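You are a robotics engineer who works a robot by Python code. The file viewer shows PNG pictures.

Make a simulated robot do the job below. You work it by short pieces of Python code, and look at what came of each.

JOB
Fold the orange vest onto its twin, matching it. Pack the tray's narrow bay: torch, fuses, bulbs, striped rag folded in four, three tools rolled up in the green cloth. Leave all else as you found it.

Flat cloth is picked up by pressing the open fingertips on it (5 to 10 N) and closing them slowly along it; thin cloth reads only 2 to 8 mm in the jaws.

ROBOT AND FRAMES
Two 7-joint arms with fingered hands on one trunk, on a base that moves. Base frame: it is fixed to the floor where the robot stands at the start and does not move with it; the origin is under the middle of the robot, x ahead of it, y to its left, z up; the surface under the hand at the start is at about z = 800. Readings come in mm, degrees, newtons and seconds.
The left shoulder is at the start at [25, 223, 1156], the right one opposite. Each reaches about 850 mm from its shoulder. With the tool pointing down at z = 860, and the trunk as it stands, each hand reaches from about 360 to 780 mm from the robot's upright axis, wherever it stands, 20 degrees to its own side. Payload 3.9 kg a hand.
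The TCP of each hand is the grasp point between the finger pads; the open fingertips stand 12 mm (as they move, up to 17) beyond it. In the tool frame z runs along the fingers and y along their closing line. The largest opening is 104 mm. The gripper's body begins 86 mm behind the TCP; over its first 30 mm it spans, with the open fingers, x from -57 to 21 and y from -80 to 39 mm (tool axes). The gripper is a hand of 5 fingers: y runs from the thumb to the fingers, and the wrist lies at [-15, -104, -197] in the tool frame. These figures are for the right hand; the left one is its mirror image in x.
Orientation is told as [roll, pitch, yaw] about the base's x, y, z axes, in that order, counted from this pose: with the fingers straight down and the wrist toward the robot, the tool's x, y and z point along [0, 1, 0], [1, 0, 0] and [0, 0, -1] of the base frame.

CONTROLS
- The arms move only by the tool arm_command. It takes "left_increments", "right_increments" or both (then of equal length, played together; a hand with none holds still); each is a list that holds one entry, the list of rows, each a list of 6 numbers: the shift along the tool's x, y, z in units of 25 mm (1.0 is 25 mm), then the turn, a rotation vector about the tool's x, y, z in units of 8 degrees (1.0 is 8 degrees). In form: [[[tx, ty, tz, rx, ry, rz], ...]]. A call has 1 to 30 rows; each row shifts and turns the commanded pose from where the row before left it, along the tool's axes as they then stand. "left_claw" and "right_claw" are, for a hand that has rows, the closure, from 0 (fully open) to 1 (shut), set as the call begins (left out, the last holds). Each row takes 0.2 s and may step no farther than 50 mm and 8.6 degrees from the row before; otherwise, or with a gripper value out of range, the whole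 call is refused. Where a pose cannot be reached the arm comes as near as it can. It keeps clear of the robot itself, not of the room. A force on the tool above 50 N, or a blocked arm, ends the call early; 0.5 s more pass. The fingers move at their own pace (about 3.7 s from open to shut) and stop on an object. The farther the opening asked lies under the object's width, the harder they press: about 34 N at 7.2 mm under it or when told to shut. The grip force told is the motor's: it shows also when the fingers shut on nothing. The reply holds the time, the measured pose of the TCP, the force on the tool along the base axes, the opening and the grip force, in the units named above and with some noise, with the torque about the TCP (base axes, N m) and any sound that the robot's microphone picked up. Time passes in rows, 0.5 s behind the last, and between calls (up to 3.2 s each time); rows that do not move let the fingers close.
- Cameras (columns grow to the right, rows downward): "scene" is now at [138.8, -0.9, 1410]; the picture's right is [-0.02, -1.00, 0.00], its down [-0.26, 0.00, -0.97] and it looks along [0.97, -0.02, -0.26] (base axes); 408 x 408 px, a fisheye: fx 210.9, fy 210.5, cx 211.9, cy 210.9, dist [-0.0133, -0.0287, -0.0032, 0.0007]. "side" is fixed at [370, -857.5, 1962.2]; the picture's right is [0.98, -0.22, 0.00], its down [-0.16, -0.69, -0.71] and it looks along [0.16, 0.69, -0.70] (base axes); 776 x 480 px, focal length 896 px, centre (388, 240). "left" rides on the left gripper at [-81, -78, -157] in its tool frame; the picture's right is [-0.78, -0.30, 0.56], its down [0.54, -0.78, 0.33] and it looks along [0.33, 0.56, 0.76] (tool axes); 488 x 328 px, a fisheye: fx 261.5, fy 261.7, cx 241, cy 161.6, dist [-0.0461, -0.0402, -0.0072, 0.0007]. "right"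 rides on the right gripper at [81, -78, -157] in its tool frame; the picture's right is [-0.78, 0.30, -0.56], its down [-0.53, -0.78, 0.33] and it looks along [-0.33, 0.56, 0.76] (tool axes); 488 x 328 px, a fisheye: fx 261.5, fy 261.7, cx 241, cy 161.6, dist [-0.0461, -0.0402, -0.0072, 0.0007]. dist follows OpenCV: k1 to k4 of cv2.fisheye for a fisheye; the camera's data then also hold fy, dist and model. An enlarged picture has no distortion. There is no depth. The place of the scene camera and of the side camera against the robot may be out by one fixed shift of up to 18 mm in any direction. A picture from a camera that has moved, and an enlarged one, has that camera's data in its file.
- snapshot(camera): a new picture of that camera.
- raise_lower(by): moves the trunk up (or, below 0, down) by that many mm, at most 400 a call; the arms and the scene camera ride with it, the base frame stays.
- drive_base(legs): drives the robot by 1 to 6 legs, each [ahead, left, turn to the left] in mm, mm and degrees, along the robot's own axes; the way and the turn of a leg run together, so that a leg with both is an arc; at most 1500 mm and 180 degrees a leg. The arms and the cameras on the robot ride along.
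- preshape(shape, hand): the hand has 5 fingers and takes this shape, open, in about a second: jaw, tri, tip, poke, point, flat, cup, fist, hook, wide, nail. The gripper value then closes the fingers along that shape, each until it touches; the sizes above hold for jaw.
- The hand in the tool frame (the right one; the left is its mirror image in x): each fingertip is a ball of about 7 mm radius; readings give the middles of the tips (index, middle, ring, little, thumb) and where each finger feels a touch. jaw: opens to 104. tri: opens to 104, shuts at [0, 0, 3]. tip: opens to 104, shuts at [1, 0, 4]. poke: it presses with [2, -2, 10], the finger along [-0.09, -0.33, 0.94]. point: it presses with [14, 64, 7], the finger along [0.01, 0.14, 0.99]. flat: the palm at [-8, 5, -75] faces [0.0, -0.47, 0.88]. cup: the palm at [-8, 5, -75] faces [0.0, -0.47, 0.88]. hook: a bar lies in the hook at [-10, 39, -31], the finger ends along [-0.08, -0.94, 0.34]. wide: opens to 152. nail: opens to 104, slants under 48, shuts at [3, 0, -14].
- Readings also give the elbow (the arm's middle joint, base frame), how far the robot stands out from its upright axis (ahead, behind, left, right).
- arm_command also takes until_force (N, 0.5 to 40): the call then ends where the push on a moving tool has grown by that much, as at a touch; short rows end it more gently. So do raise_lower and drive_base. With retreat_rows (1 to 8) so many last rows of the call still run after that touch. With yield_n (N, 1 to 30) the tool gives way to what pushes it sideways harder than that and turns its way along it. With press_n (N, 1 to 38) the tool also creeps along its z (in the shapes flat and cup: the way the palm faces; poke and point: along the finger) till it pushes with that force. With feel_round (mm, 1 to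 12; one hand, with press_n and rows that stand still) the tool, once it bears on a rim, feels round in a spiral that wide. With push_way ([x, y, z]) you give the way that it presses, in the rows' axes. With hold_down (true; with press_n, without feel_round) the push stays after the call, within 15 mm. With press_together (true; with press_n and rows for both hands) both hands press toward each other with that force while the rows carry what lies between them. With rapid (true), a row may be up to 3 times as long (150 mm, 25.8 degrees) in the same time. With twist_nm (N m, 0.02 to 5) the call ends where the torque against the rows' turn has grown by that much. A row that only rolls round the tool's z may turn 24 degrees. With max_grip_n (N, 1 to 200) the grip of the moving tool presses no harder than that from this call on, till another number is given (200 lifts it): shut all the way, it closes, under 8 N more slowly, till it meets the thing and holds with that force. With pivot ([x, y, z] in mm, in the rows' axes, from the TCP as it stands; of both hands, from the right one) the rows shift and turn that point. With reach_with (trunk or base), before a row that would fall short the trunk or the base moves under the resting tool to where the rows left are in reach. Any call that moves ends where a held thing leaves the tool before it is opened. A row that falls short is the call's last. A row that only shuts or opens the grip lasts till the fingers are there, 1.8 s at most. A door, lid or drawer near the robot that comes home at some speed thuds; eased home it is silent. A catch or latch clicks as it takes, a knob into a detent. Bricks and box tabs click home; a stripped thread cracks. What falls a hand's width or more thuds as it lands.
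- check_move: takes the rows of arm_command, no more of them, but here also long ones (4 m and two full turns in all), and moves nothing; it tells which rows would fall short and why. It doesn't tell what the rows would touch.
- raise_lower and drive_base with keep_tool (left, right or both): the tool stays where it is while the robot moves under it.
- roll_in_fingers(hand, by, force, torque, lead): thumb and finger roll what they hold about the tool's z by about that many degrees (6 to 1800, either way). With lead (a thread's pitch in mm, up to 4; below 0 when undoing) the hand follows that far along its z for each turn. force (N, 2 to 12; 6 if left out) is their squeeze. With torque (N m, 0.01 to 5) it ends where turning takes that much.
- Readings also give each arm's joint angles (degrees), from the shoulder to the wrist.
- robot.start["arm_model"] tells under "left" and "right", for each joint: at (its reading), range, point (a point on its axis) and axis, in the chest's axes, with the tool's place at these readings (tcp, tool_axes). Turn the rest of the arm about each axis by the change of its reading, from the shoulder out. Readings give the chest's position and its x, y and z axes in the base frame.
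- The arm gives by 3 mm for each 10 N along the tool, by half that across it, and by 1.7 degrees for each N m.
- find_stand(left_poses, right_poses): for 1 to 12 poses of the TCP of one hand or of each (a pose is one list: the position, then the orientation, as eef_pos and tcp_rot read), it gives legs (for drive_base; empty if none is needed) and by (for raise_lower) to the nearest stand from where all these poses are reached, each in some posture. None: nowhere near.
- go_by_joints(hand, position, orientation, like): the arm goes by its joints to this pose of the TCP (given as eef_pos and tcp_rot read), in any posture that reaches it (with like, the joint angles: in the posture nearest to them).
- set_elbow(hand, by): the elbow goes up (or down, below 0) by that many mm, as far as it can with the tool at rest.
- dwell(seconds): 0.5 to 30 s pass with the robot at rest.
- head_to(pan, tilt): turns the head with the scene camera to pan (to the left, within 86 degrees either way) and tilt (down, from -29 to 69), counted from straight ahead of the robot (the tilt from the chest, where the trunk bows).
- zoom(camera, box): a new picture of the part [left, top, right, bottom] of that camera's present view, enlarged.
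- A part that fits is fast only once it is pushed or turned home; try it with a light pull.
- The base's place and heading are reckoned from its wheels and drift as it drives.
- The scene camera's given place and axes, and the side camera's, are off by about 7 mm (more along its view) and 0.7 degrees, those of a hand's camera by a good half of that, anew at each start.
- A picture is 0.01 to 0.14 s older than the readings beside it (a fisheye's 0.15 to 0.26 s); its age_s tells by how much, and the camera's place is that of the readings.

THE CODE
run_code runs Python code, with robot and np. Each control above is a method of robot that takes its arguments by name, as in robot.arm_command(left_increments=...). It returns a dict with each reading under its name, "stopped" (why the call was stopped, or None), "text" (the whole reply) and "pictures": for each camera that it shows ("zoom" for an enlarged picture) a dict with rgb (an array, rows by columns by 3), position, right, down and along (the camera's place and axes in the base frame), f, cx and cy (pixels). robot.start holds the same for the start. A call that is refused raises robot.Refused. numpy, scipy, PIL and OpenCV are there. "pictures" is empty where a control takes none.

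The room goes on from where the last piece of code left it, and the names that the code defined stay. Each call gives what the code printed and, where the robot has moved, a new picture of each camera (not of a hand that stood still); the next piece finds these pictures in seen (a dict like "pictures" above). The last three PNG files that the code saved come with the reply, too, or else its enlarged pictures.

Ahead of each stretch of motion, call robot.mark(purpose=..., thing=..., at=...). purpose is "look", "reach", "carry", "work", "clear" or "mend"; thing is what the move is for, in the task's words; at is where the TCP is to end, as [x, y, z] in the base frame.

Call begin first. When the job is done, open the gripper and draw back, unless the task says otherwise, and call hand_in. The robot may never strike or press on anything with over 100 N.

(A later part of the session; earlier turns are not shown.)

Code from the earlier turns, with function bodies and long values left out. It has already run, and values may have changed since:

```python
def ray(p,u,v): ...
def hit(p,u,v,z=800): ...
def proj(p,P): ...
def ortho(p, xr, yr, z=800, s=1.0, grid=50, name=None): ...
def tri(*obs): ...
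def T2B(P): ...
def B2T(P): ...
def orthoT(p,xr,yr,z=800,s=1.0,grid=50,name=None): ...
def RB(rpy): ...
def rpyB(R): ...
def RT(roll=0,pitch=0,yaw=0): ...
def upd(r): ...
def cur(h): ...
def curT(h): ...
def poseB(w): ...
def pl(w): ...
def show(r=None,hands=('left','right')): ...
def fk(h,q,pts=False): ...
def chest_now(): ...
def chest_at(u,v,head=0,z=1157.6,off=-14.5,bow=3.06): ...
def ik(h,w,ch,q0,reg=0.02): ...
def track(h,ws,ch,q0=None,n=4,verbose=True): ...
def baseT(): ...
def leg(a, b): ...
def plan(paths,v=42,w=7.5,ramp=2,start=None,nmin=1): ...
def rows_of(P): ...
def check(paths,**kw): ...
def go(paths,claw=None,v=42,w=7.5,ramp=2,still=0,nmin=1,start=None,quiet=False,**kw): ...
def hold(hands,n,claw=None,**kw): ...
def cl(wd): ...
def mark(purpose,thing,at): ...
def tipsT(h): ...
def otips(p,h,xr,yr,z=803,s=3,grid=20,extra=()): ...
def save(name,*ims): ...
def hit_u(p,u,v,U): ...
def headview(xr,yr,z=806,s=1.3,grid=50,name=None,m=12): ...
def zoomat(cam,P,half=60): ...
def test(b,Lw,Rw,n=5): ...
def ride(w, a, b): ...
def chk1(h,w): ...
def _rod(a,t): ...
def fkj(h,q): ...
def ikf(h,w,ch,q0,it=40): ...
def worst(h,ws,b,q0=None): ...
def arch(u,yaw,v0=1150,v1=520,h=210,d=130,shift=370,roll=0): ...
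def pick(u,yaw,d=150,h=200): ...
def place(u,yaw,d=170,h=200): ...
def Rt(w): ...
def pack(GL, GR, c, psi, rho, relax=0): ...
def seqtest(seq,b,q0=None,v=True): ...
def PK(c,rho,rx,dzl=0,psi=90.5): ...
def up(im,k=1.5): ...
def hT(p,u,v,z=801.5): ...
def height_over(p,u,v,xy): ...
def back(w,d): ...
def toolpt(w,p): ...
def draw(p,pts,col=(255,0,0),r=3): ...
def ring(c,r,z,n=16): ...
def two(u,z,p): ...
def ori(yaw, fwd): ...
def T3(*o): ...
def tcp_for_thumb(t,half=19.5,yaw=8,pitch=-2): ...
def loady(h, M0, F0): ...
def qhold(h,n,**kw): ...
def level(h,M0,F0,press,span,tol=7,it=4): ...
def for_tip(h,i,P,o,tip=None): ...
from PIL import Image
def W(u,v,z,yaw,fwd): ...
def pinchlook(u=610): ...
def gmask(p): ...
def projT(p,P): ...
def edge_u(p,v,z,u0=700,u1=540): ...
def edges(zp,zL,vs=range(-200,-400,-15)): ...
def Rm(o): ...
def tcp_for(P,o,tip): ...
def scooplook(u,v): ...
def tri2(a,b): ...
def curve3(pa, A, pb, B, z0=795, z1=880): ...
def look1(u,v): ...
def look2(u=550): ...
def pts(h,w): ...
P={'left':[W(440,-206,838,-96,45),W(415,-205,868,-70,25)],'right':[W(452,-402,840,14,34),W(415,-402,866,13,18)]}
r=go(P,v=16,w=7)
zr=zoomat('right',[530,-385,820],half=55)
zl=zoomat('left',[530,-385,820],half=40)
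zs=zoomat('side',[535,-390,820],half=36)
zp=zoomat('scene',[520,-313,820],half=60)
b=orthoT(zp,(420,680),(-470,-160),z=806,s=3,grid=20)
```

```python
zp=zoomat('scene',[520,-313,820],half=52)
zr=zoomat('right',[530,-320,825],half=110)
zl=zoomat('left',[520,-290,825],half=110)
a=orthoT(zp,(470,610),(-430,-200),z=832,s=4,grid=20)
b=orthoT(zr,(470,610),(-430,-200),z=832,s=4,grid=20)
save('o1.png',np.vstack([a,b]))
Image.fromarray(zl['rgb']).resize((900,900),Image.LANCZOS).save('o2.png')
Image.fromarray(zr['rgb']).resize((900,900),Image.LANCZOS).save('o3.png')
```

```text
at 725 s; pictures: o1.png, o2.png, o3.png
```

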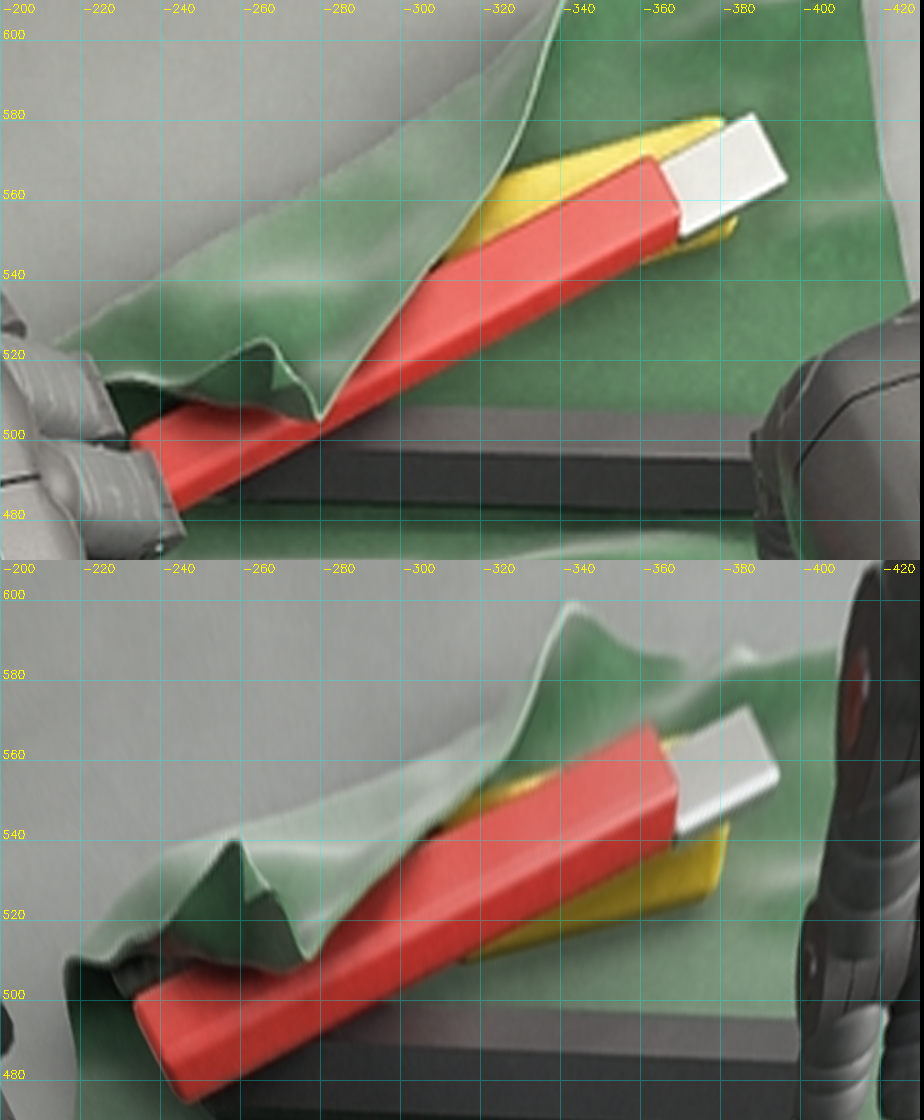

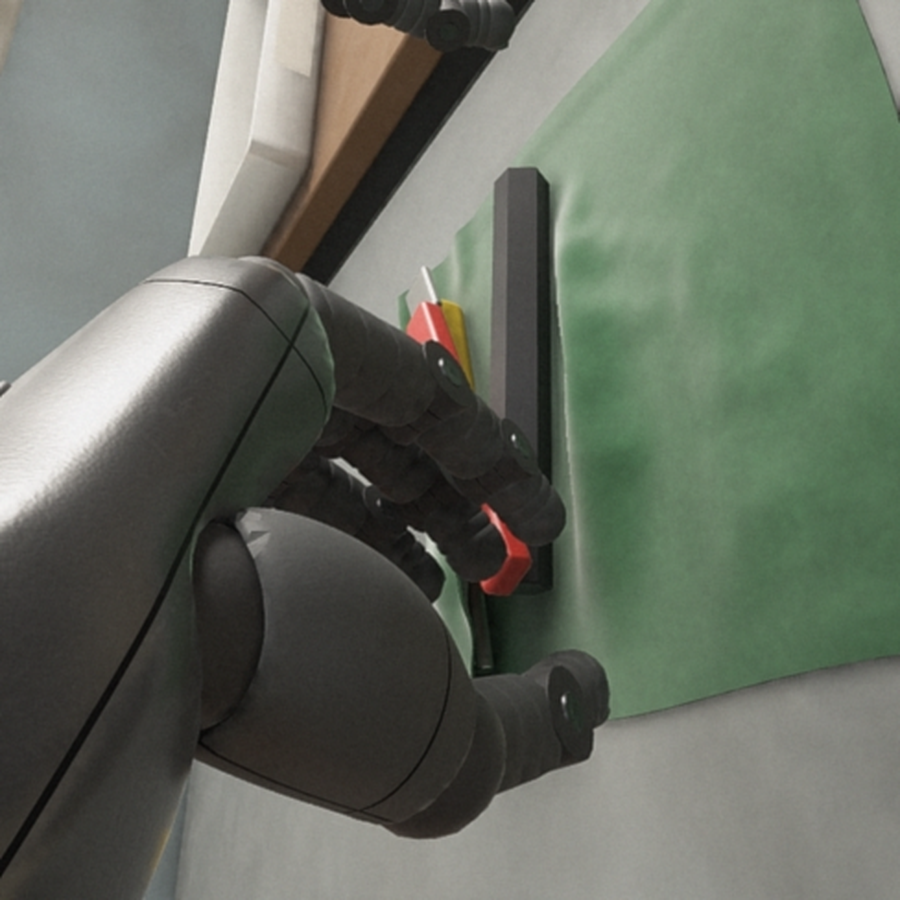

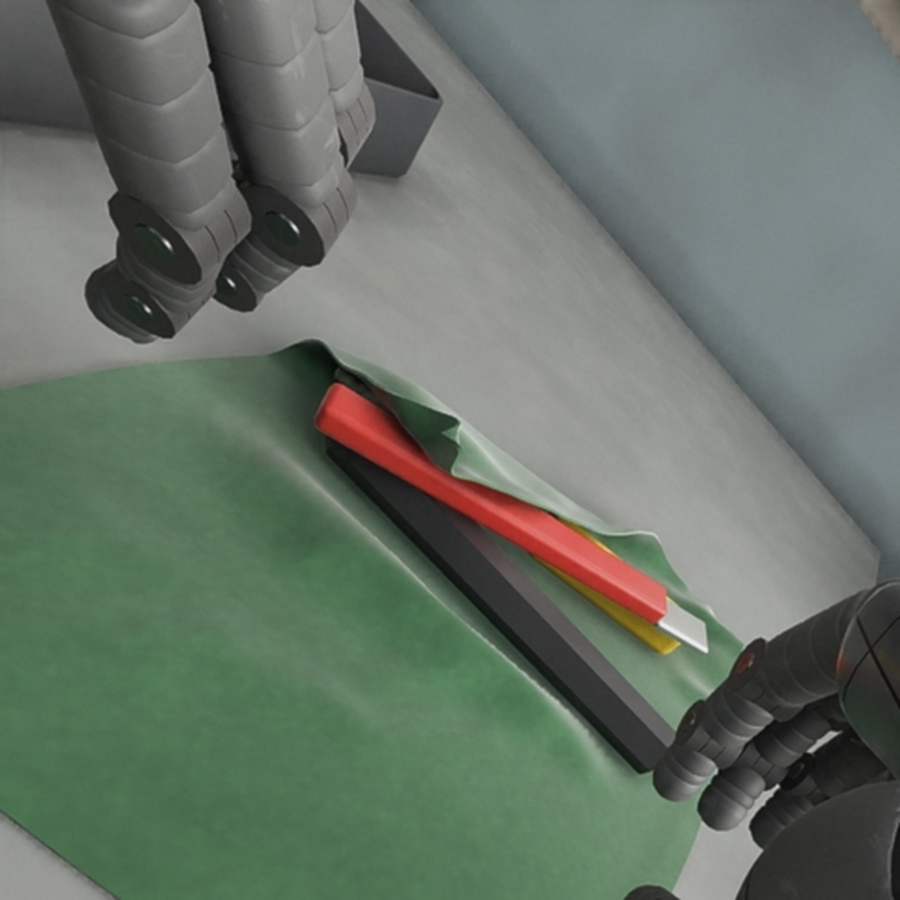

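```python
mark('mend','red knife',[551,-342,835])
P={'left':[[450,-230,900,0,-8,-35],[520,-300,890,0,0,10],[550,-341,852,0,0,28]],'right':[[425,-480,880,0,-10,13],[450,-550,880,0,-3,10],[460,-560,880,0,0,8]]}
r=check(P,v=30); print(r['text'][:60])
r=go(P,claw={'left':cl(34),'right':cl(36)},v=30)
zl=zoomat('left',[548,-345,832],half=110)
a=otips(zl,'left',(490,610),(-420,-260),z=833,s=5,grid=20)
save('o1.png',a)
zs=zoomat('side',[548,-345,828],half=45)
Image.fromarray(zs['rgb']).save('o2.png')
zr=zoomat('right',[548,-360,828],half=36)
Image.fromarray(zr['rgb']).save('o3.png')
```

```text
17 rows; every row is in reach
left fingertips at the last pose, as now bent (base frame): [[648.0, -138.0, 849.0], [636.0, -126.0, 849.0], [624.0, -115.0, 853.0], [614.0, -102.0, 865.0], [617.0, -162.0, 850.0]]
right fingertips at the last pose, as now bent (base frame): [[628.0, -372.0, 876.0], [635.0, -387.0, 877.0], [643.0, -401.0, 880.0], [651.0, -415.0, 892.0], [595.0, -394.0, 877.0]]
every row is in reach
left fingertips at the last pose, as n
L [ 551.2 -340.3  853.3   -0.1   -0.2   28.2] F [ 0.3 -0.   0.3] w 33.6 g 0.1 q [59, -1, -62, 78, 11, -103, 82]
R [ 459.7 -560.4  879.8    0.3   -0.2    7.8] F [ 0.2 -0.1  0.5] w 35.9 g 0.0 q [47, 60, -52, 122, 44, -72, 47]
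t 729.2 base [  11.6 -314.5] -0.2 chest [  -8.4 -316.8 1159.9] trunk [-275.0, 116.0]
at 730 s; pictures: scene, right, left, side, o1.png, o2.png, o3.png
```

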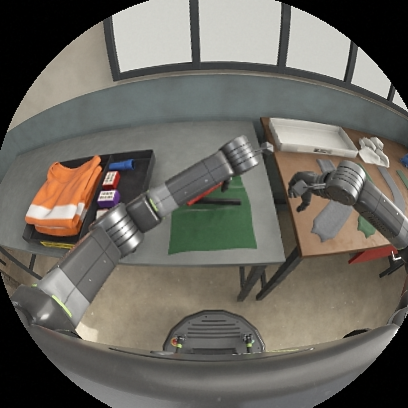

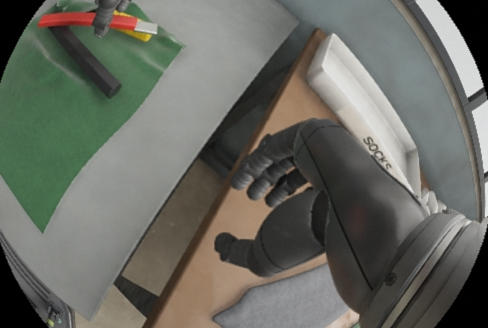

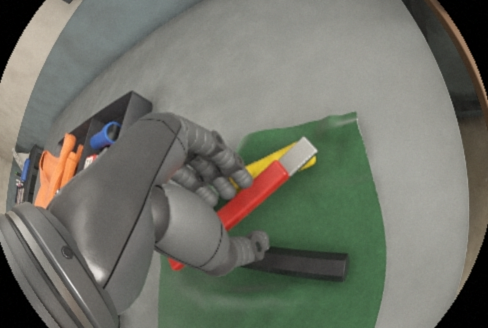

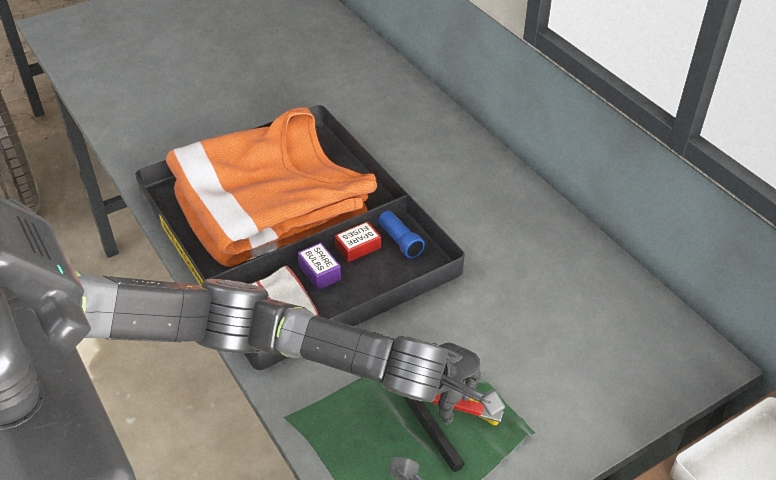

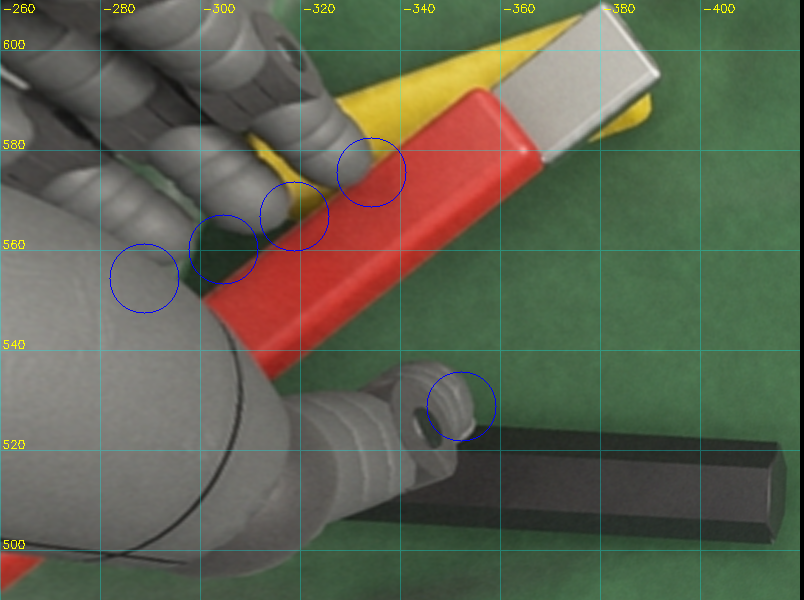

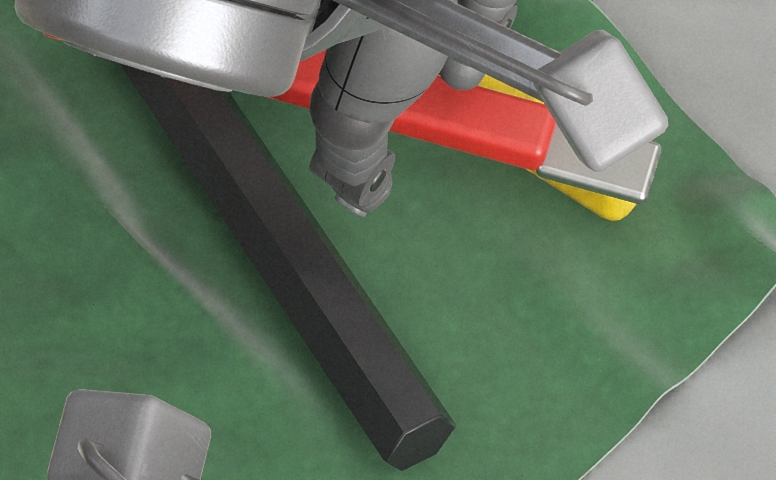

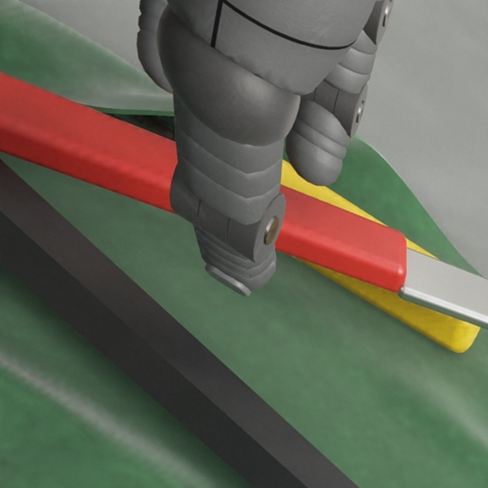

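```python
print(curT('left'),curT('right'),baseT())
import inspect
```

```text
[ 551.2 -340.3  853.3   -0.1   -0.2   28.2] [ 459.7 -560.4  879.8    0.3   -0.2    7.8] [  11.6 -314.5   -0.2]
at 730 s; pictures: none, as the robot has not moved
```

```python
look2(520)
```

```text
at 730 s; pictures: o1.png, o2.png, o3.png
```

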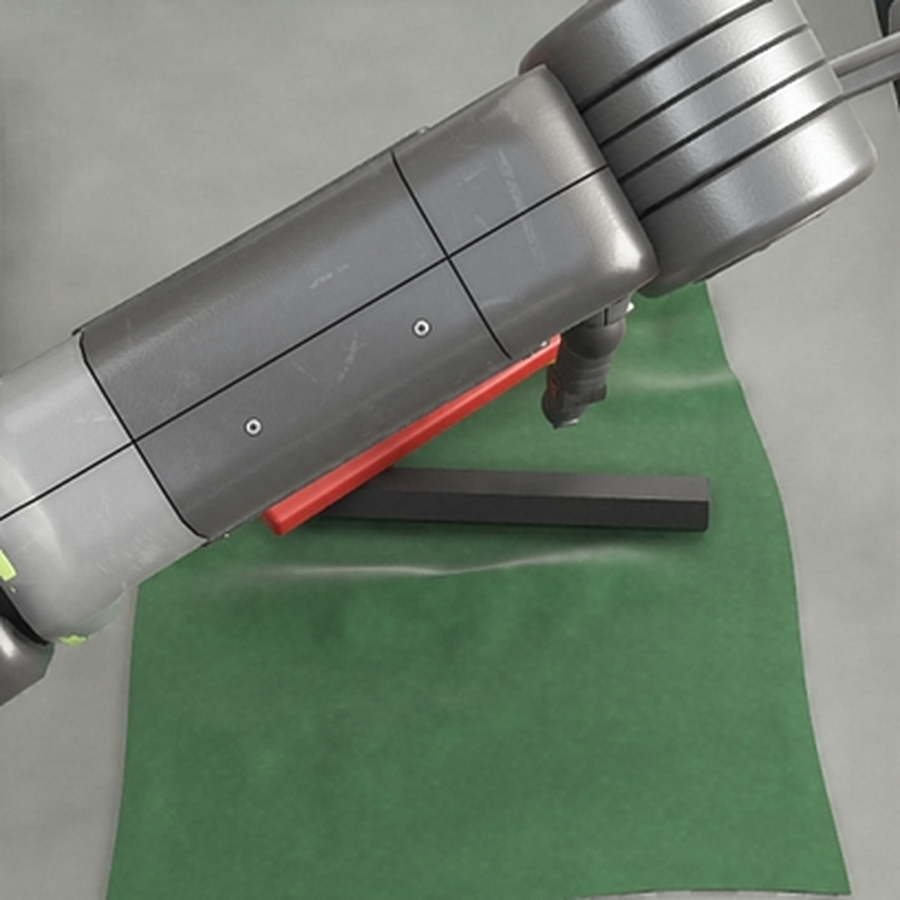

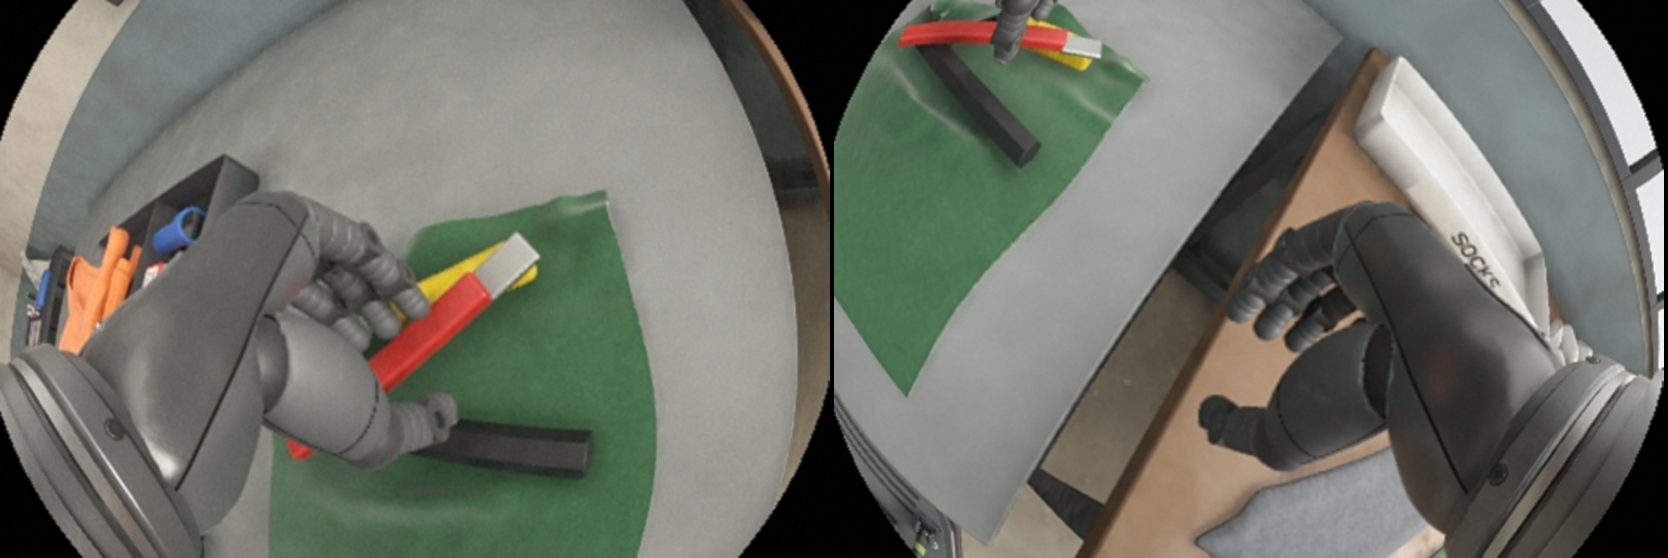

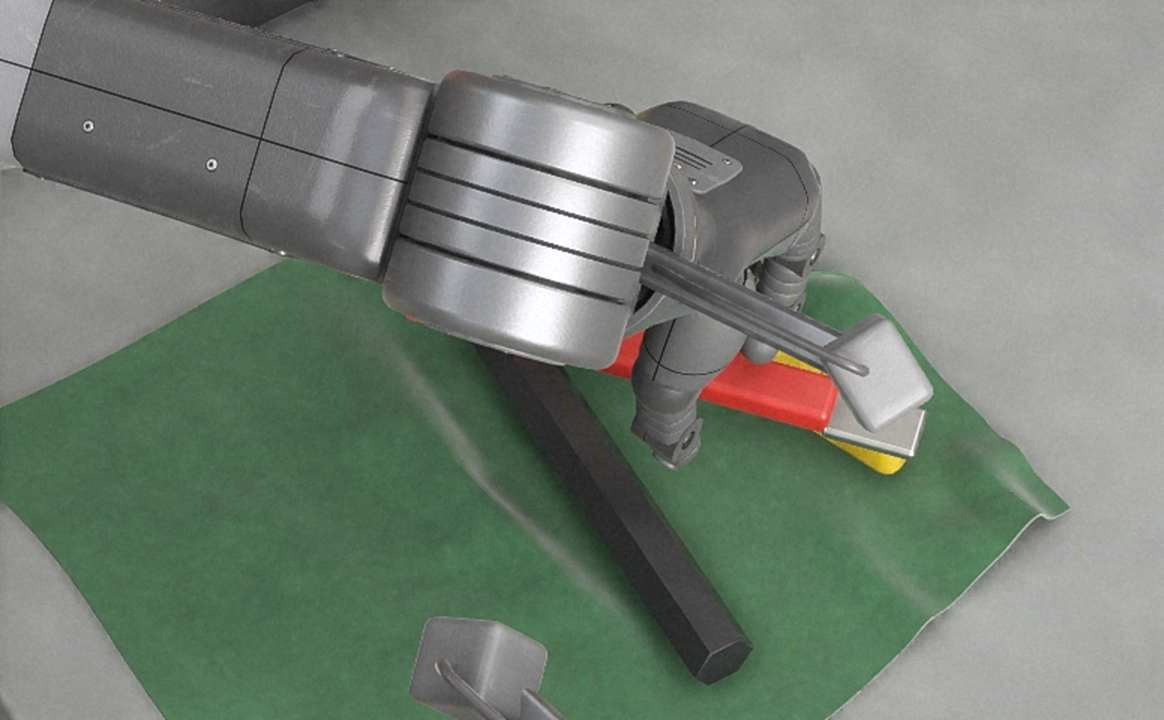

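```python
zl=zoomat('left',[565,-335,825],half=80)
zr=zoomat('right',[550,-300,825],half=70)
a=otips(zl,'left',(470,670),(-440,-220),z=831,s=4)
b=otips(zr,'left',(470,670),(-440,-200),z=831,s=4)
save('o1.png',a,b)
save('o2.png',up(zl['rgb'],1.5),up(zr['rgb'],1.5))
print(zl['rgb'].shape,zr['rgb'].shape)
print(np.round(tipsT('left'),1))
```

```text
(488, 488, 3) (488, 488, 3)
[[ 575.6 -334.3  848.8]
 [ 566.7 -319.   848.7]
 [ 560.  -304.7  853.2]
 [ 554.4 -288.9  864.9]
 [ 528.8 -352.2  849.9]]
at 730 s; pictures: o1.png, o2.png
```

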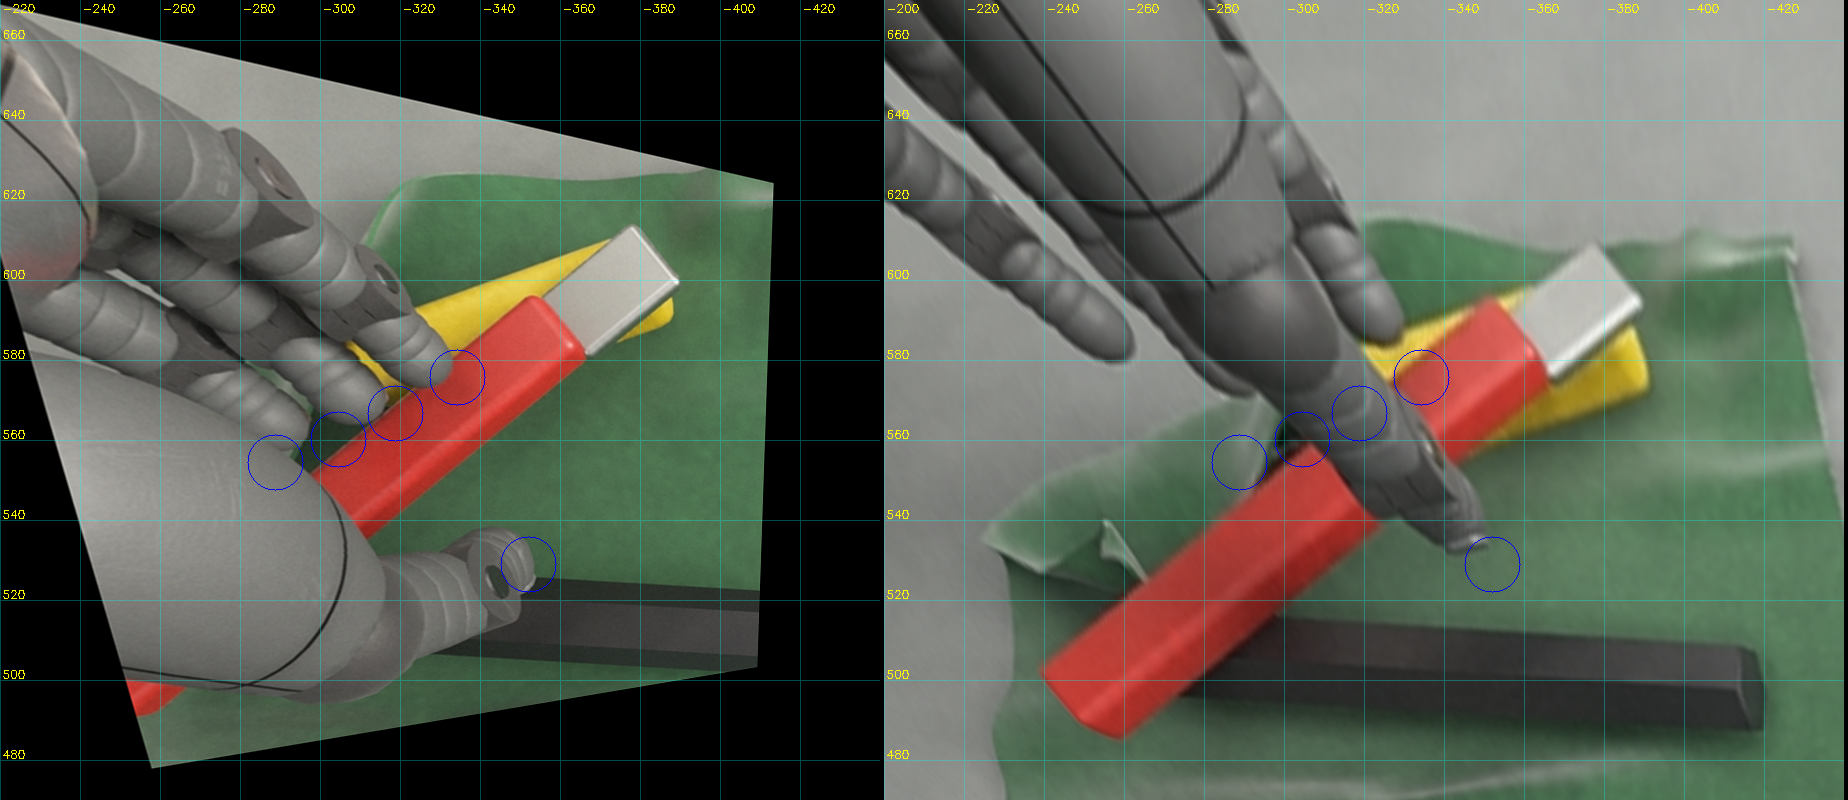

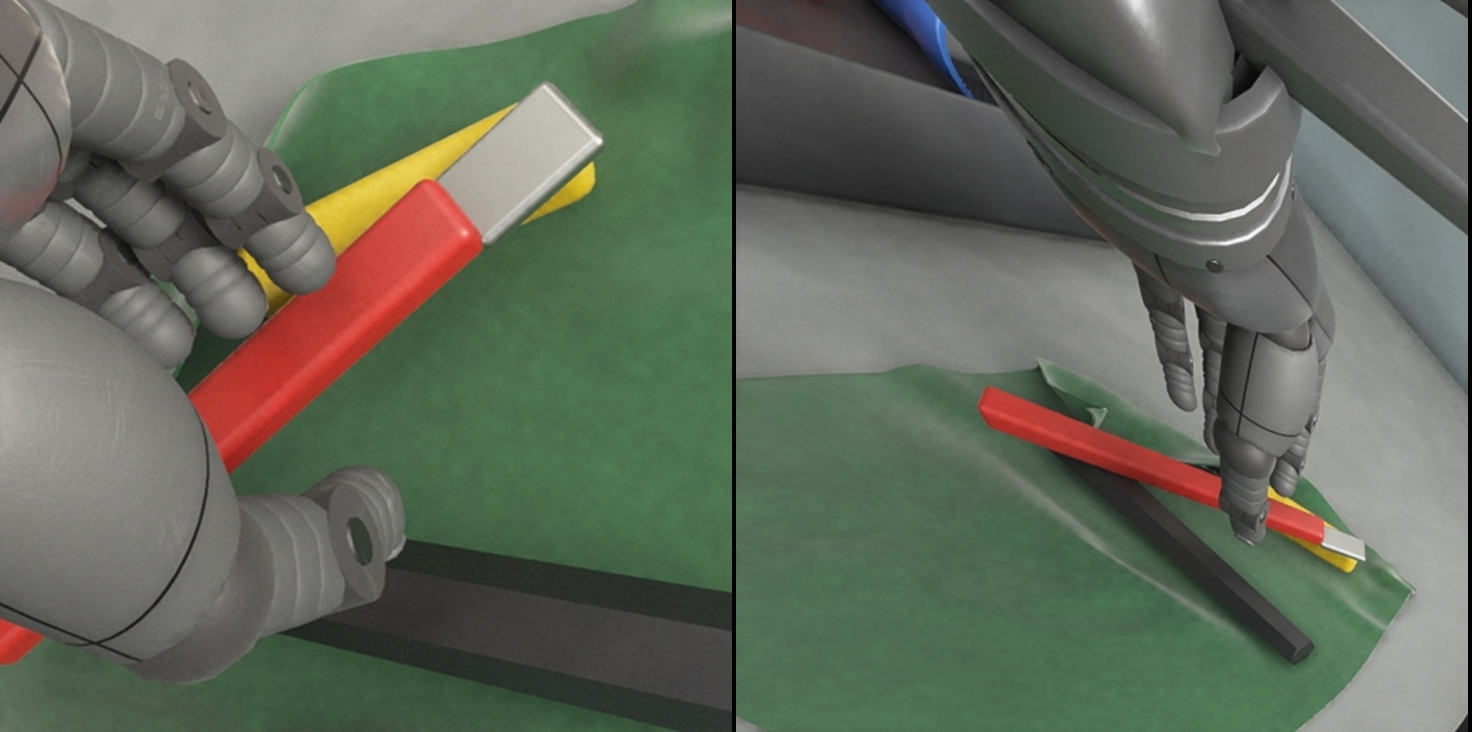

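```python
mark('mend','red knife',[569.5,-334,835.5])
r=go({'left':[[567,-334.5,849,0,0,37],[569.5,-334,842,0,0,38.5]]},v=14,w=5,ramp=1)
r=go({'left':[[569.5,-334,835.3,0,0,38.5]]},v=4,ramp=0,until_force=2)
zl=zoomat('left',[570,-334,830],half=70)
a=otips(zl,'left',(490,650),(-420,-250),z=831,s=4)
save('o1.png',a,up(zl['rgb'],1.3))
```

```text
L [ 569.7 -334.   841.6    0.2    0.    38.5] F [0.3 0.1 0.7] w 33.6 g 0.0 q [64, -3, -67, 67, 16, -103, 93]
t 731.4 base [  11.6 -314.5] -0.1 chest [  -8.4 -316.8 1160.3] trunk [-275.0, 116.0]
L [ 569.4 -334.2  835.5    0.1    0.    38.4] F [0.6 0.1 0.3] w 33.8 g 0.0 q [65, -2, -70, 67, 19, -101, 95]
t 732.4 base [  11.7 -314.6] -0.1 chest [  -8.4 -316.8 1160.3] trunk [-275.0, 116.0]
at 732 s; pictures: scene, left, side, o1.png
```

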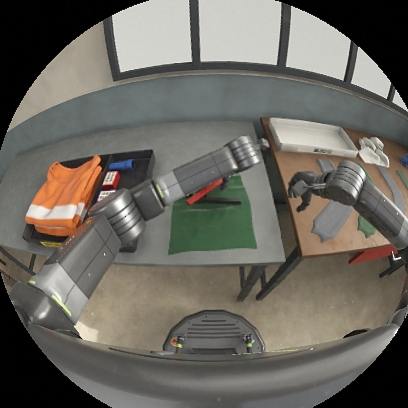

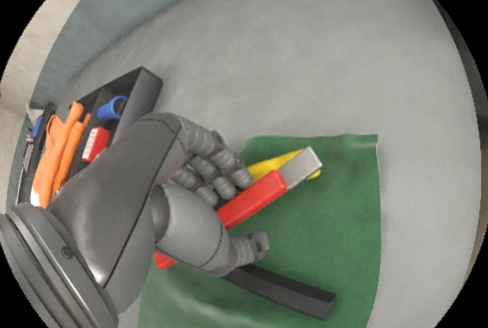

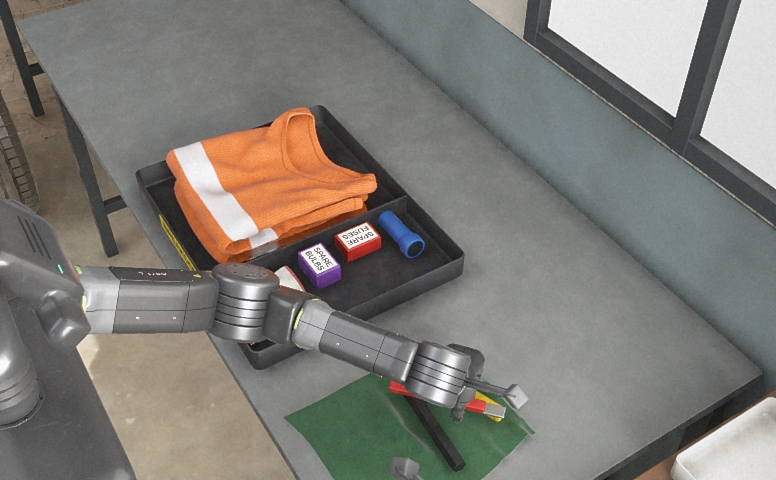

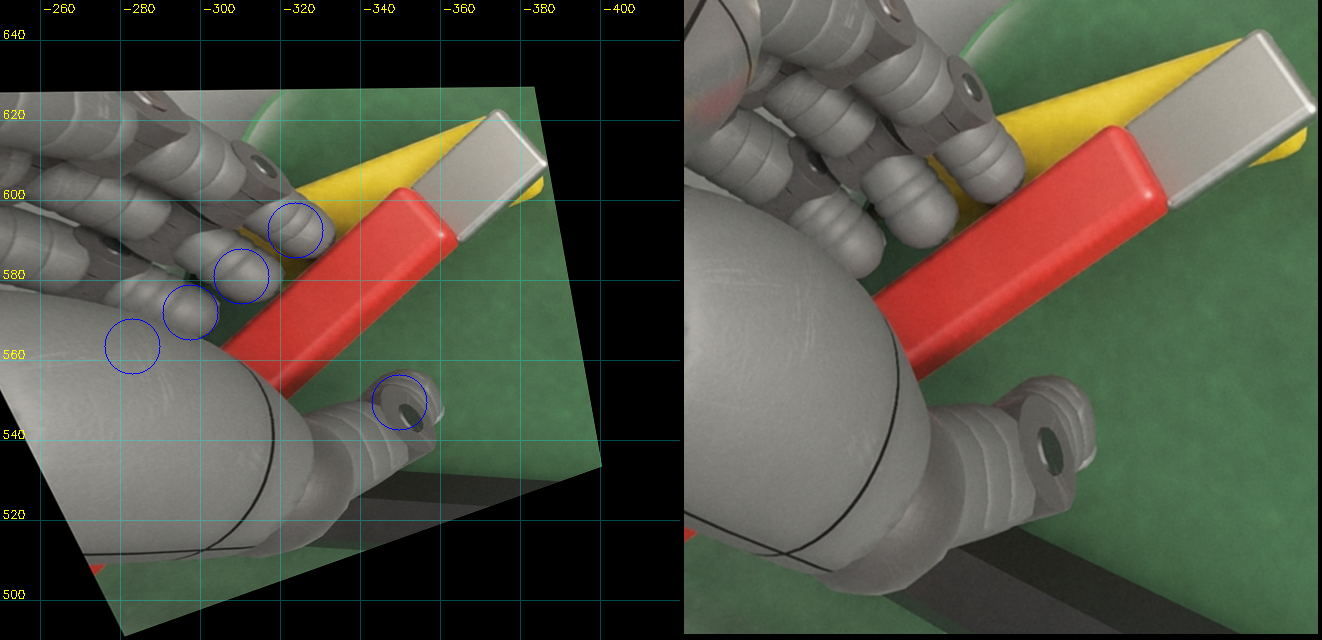

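```python
zr=zoomat('right',[570,-334,828],half=40)
zs=zoomat('side',[575,-340,828],half=40)
save('o1.png',up(zl['rgb'],1.5),up(zr['rgb'],1.5))
Image.fromarray(zs['rgb']).resize((1164,720),Image.LANCZOS).save('o2.png')
```

```text
at 732 s; pictures: o1.png, o2.png
```

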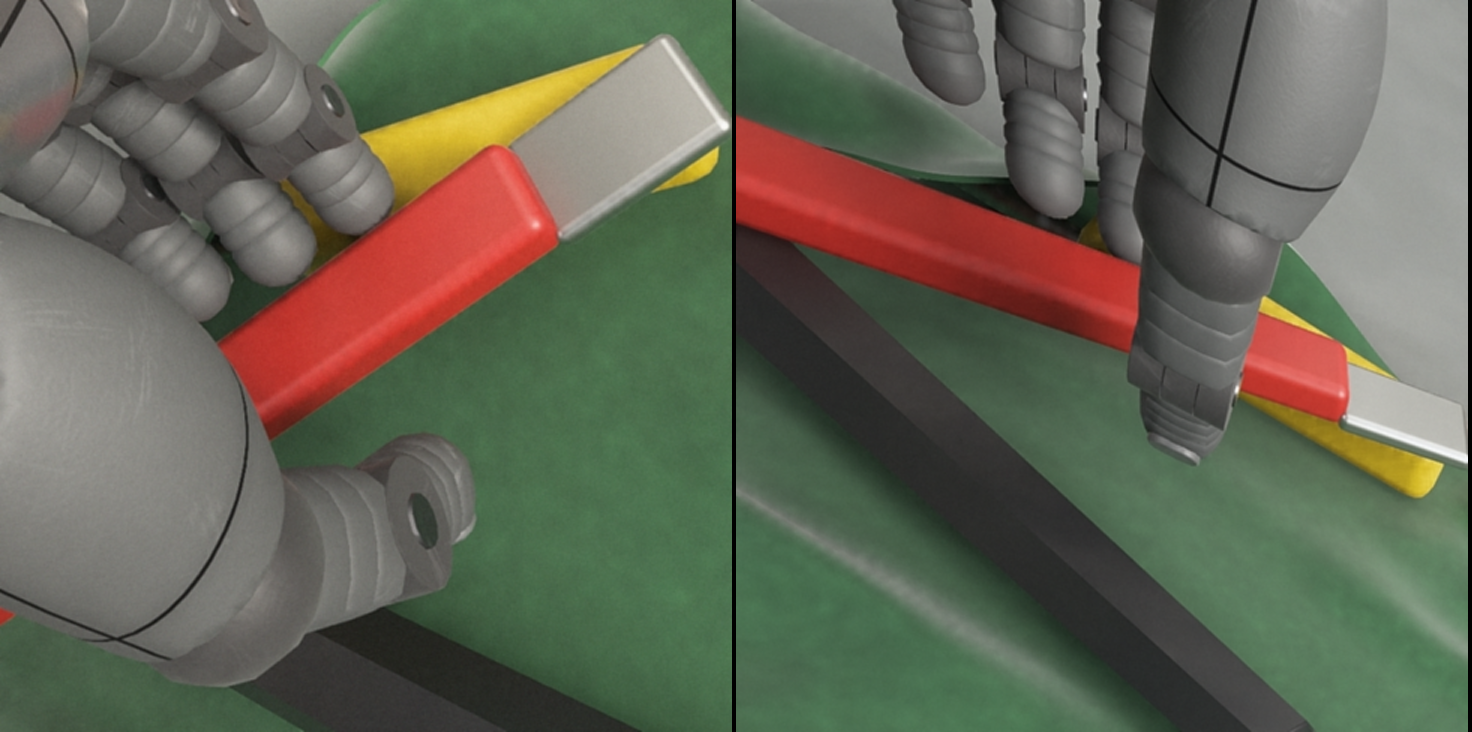

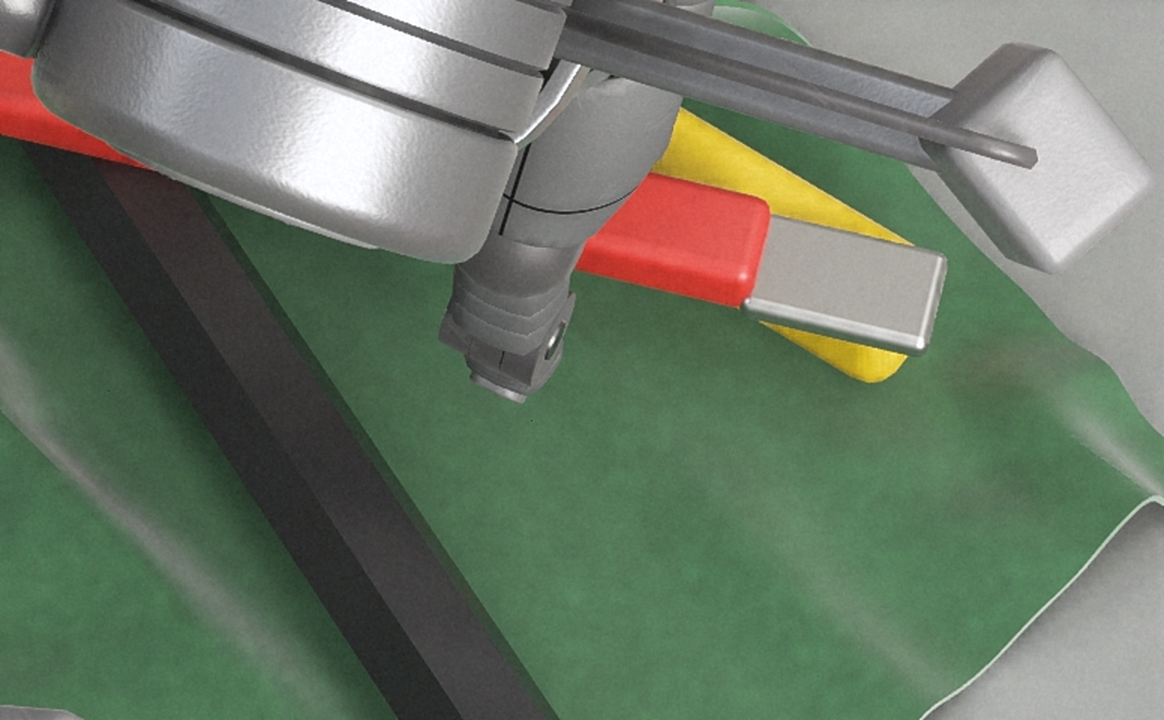

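```python
print(T3((zl,563/1.5,236/1.5),(zr,(1345-736)/1.5,420/1.5)))
print(T3((zl,497/1.5,149/1.5),(zr,(1341-736)/1.5,347/1.5)))
print(T3((zl,538/1.5,225/1.5),(zr,(1337-736)/1.5,395/1.5)))
print('ring',T3((zl,200/1.5,290/1.5),(zr,(1052-736)/1.5,188/1.5)), tipsT('left')[2])
print('thumb',T3((zl,425/1.5,520/1.5),(zr,(1237-736)/1.5,392/1.5)), tipsT('left')[4])
```

```text
(array([ 591.7, -360.3,  823.5]), array([0.8, 0.8]))
(array([ 603. , -348.8,  829.8]), array([1., 1.]))
(array([ 592.1, -357.2,  827.3]), array([1.2, 1.2]))
ring (array([ 571.1, -300.3,  834.6]), array([0.5, 0.5])) [ 571.8 -297.6  835.4]
thumb (array([ 547.4, -363.9,  851.4]), array([0.7, 0.7])) [ 549.4 -349.9  832.2]
at 732 s; pictures: none, as the robot has not moved
```

```python
r=go({'left':[[573,-331,835,0,0,41]]},v=8,ramp=0)
r=go({'left':[[573,-331,830.5,0,0,41]]},v=3,ramp=0,until_force=2)
r=hold(['left'],5,claw={'left':1.0},max_grip_n=20); show(r)
zl=zoomat('left',[570,-334,830],half=90)
zr=zoomat('right',[560,-320,828],half=50)
save('o1.png',up(zl['rgb'],1.5),up(zr['rgb'],1.5))
```

```text
L [ 572.3 -330.4  834.    -0.2    0.3   41. ] F [ 0.2 -0.3  0.4] w 33.8 g 0.2 q [66, -2, -71, 65, 21, -101, 98]
t 733.1 base [  11.6 -314.5] -0.2 chest [  -8.4 -316.9 1160.5] trunk [-275.0, 116.0]
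STOPPED: stopped in row 2 (left hand): the force on the tool changed by as much as was asked; the commanded pose now lies on the row's line, as far along as the tool got
L [ 574.1 -331.2  833.1   -0.1   -0.4   41. ] F [0.7 0.2 1.6] w 33.8 g 0.0 q [68, -2, -74, 64, 23, -101, 99]
t 734.2 base [  11.7 -314.6] -0.1 chest [  -8.3 -316.9 1159.7] trunk [-275.0, 116.0]
L [ 573.7 -331.1  833.     0.    -0.4   40.9] F [0.2 0.  0.9] w 9.2 g 19.8 q [68, -2, -74, 64, 23, -101, 99]
t 736.4 base [  11.6 -314.5] -0.1 chest [  -8.4 -316.8 1159.7] trunk [-275.0, 116.0]
L [ 573.7 -331.1  833.     0.    -0.4   40.9] F [0.2 0.  0.9] w 9.2 g 19.8 q [68, -2, -74, 64, 23, -101, 99]
R [ 459.5 -560.5  879.5    0.3   -0.2    7.8] F [0.  0.  0.4] w 35.9 g 0.0 q [47, 60, -52, 122, 44, -72, 47]
t 736.4 base [  11.6 -314.5] -0.1 chest [  -8.4 -316.8 1159.7] trunk [-275.0, 116.0]
at 736 s; pictures: scene, left, side, o1.png
```

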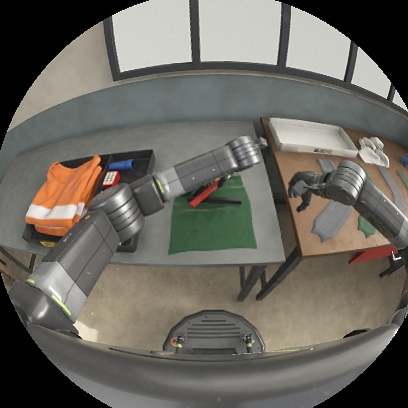

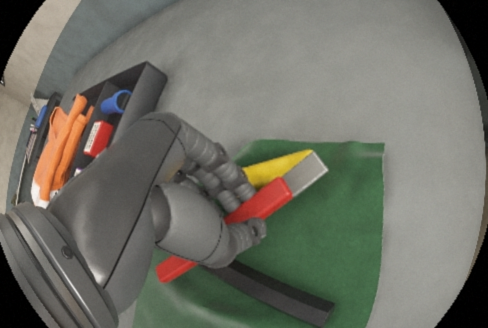

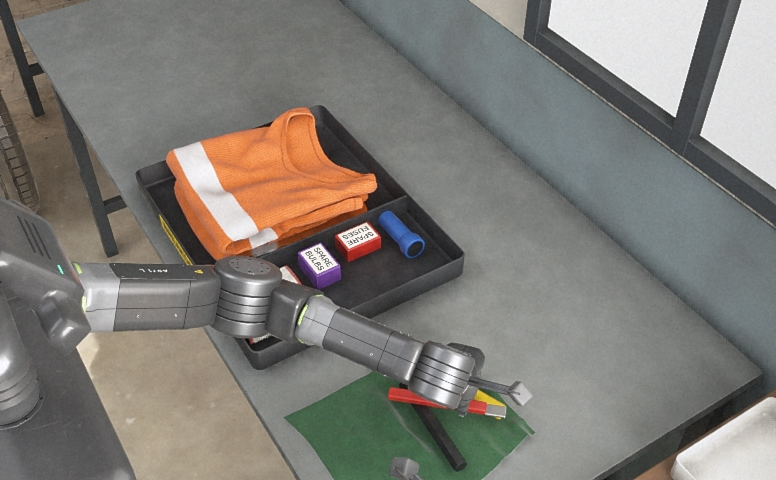

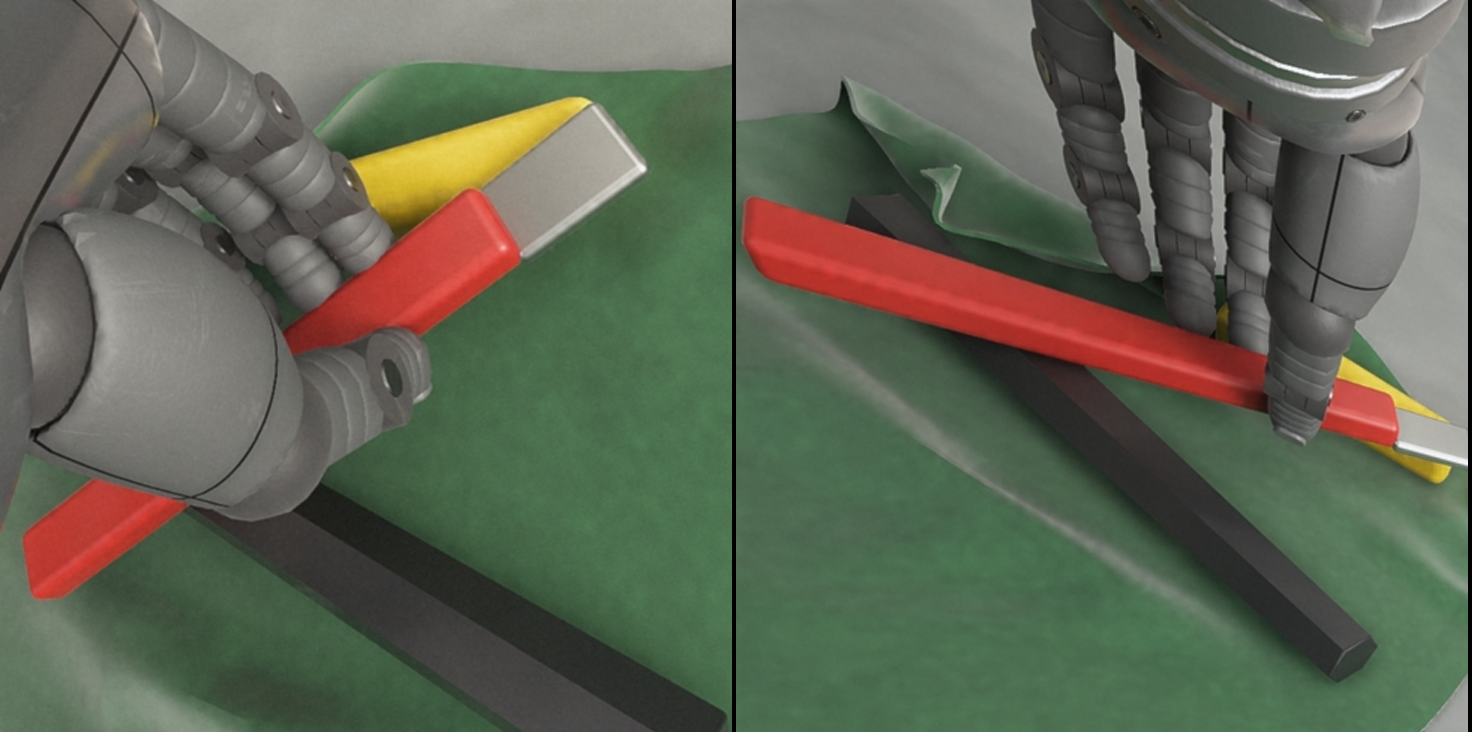

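```python
print(np.round(tipsT('left'),1))
print('blade near corner',T3((zl,525/1.5,256/1.5),(zr,(1397-736)/1.5,447/1.5)))
print('far top',T3((zl,475/1.5,192/1.5),(zr,(1391-736)/1.5,397/1.5)))
print('near top',T3((zl,503/1.5,250/1.5),(zr,(1388-736)/1.5,428/1.5)))
print('butt far top',T3((zl,27/1.5,535/1.5),(zr,(752-736)/1.5,200/1.5)))
print('butt near top',T3((zl,35/1.5,590/1.5),(zr,(747-736)/1.5,238/1.5)))
print(r['text'][:1500])
```

```text
[[ 586.5 -327.2  829.1]
 [ 574.6 -315.9  829.2]
 [ 563.9 -304.   833.1]
 [ 551.  -293.9  846.2]
 [ 562.9 -343.1  829.8]]
blade near corner (array([ 592.3, -363.1,  822.3]), array([0.6, 0.6]))
far top (array([ 602.6, -351. ,  829.2]), array([1.2, 1.2]))
near top (array([ 592. , -359.1,  826.4]), array([1.4, 1.4]))
butt far top (array([ 493.6, -250.7,  828.7]), array([0.3, 0.3]))
butt near top (array([ 484.1, -260.8,  829.1]), array([0.5, 0.5]))
t: 736.4
left_eef_pos: [649.1, -132.0, 833.0]
left_tcp_rot: [0.0, -0.4, 59.4]
left_wrist_force: [0.2, 0.1, 0.9]
left_mean force: [0.45, 0.29, 1.22]
left_moment: [-0.02, 0.07, 0.01]
left_gripper_width: 9.2
left_grip_force: 19.8
left_shape: jaw
left_fingertips: [[-5.4, 12.2, 4.0], [10.9, 10.6, 3.9], [26.9, 10.4, 0.0], [43.0, 7.4, -13.1], [-2.0, -16.0, 3.1]]
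left_touch: [[-4.9, 8.2, 4.2], [10.3, 5.7, 4.3], [26.9, 5.1, 2.2], -, [-1.4, -10.5, 2.4]]
left_joint angles: [67.5, -2.5, -73.8, 64.5, 22.8, -100.8, 98.9]
left_elbow: [351.0, -16.0, 1023.0]
right_eef_pos: [613.6, -385.7, 879.5]
right_tcp_rot: [0.3, -0.2, 26.3]
right_wrist_force: [0.0, 0.0, 0.4]
right_mean force: [0.09, -0.04, 0.47]
right_moment: [-0.01, 0.02, -0.01]
right_gripper_width: 35.9
right_grip_force: 0.0
right_shape: jaw
right_fingertips: [[5.8, 25.2, 3.7], [-10.9, 24.7, 3.9], [-26.5, 26.5, -0.2], [-43.1, 27.6, -12.2], [0.2, -26.2, 2.7]]
right_joint angles: [47.3, 60.5, -51.7, 122.1, 44.1, -71.6, 47.4]
right_elbow: [410.0, -723.0, 1042.0]
left joints allow a turn about the tool's z of: [150.0, -40.0]
trunk travel left (down, up): [-275.0, 116.0]
robot x, y, heading: [110.8, -294.6, 18.4]
stands out: [610.0, 380.0, 280.0, 580.0]
chest position: [92.6, -303.1, 1159.7]
chest axes: [[0.9484, 0.3128, -0.052], [-0.3132, 0.9497, 0.0018], [0.0499, 0.0146, 0.9986]]
head pan, tilt: [0.1, 52.0]
at 736 s; pictures: none, as the robot has not moved
```

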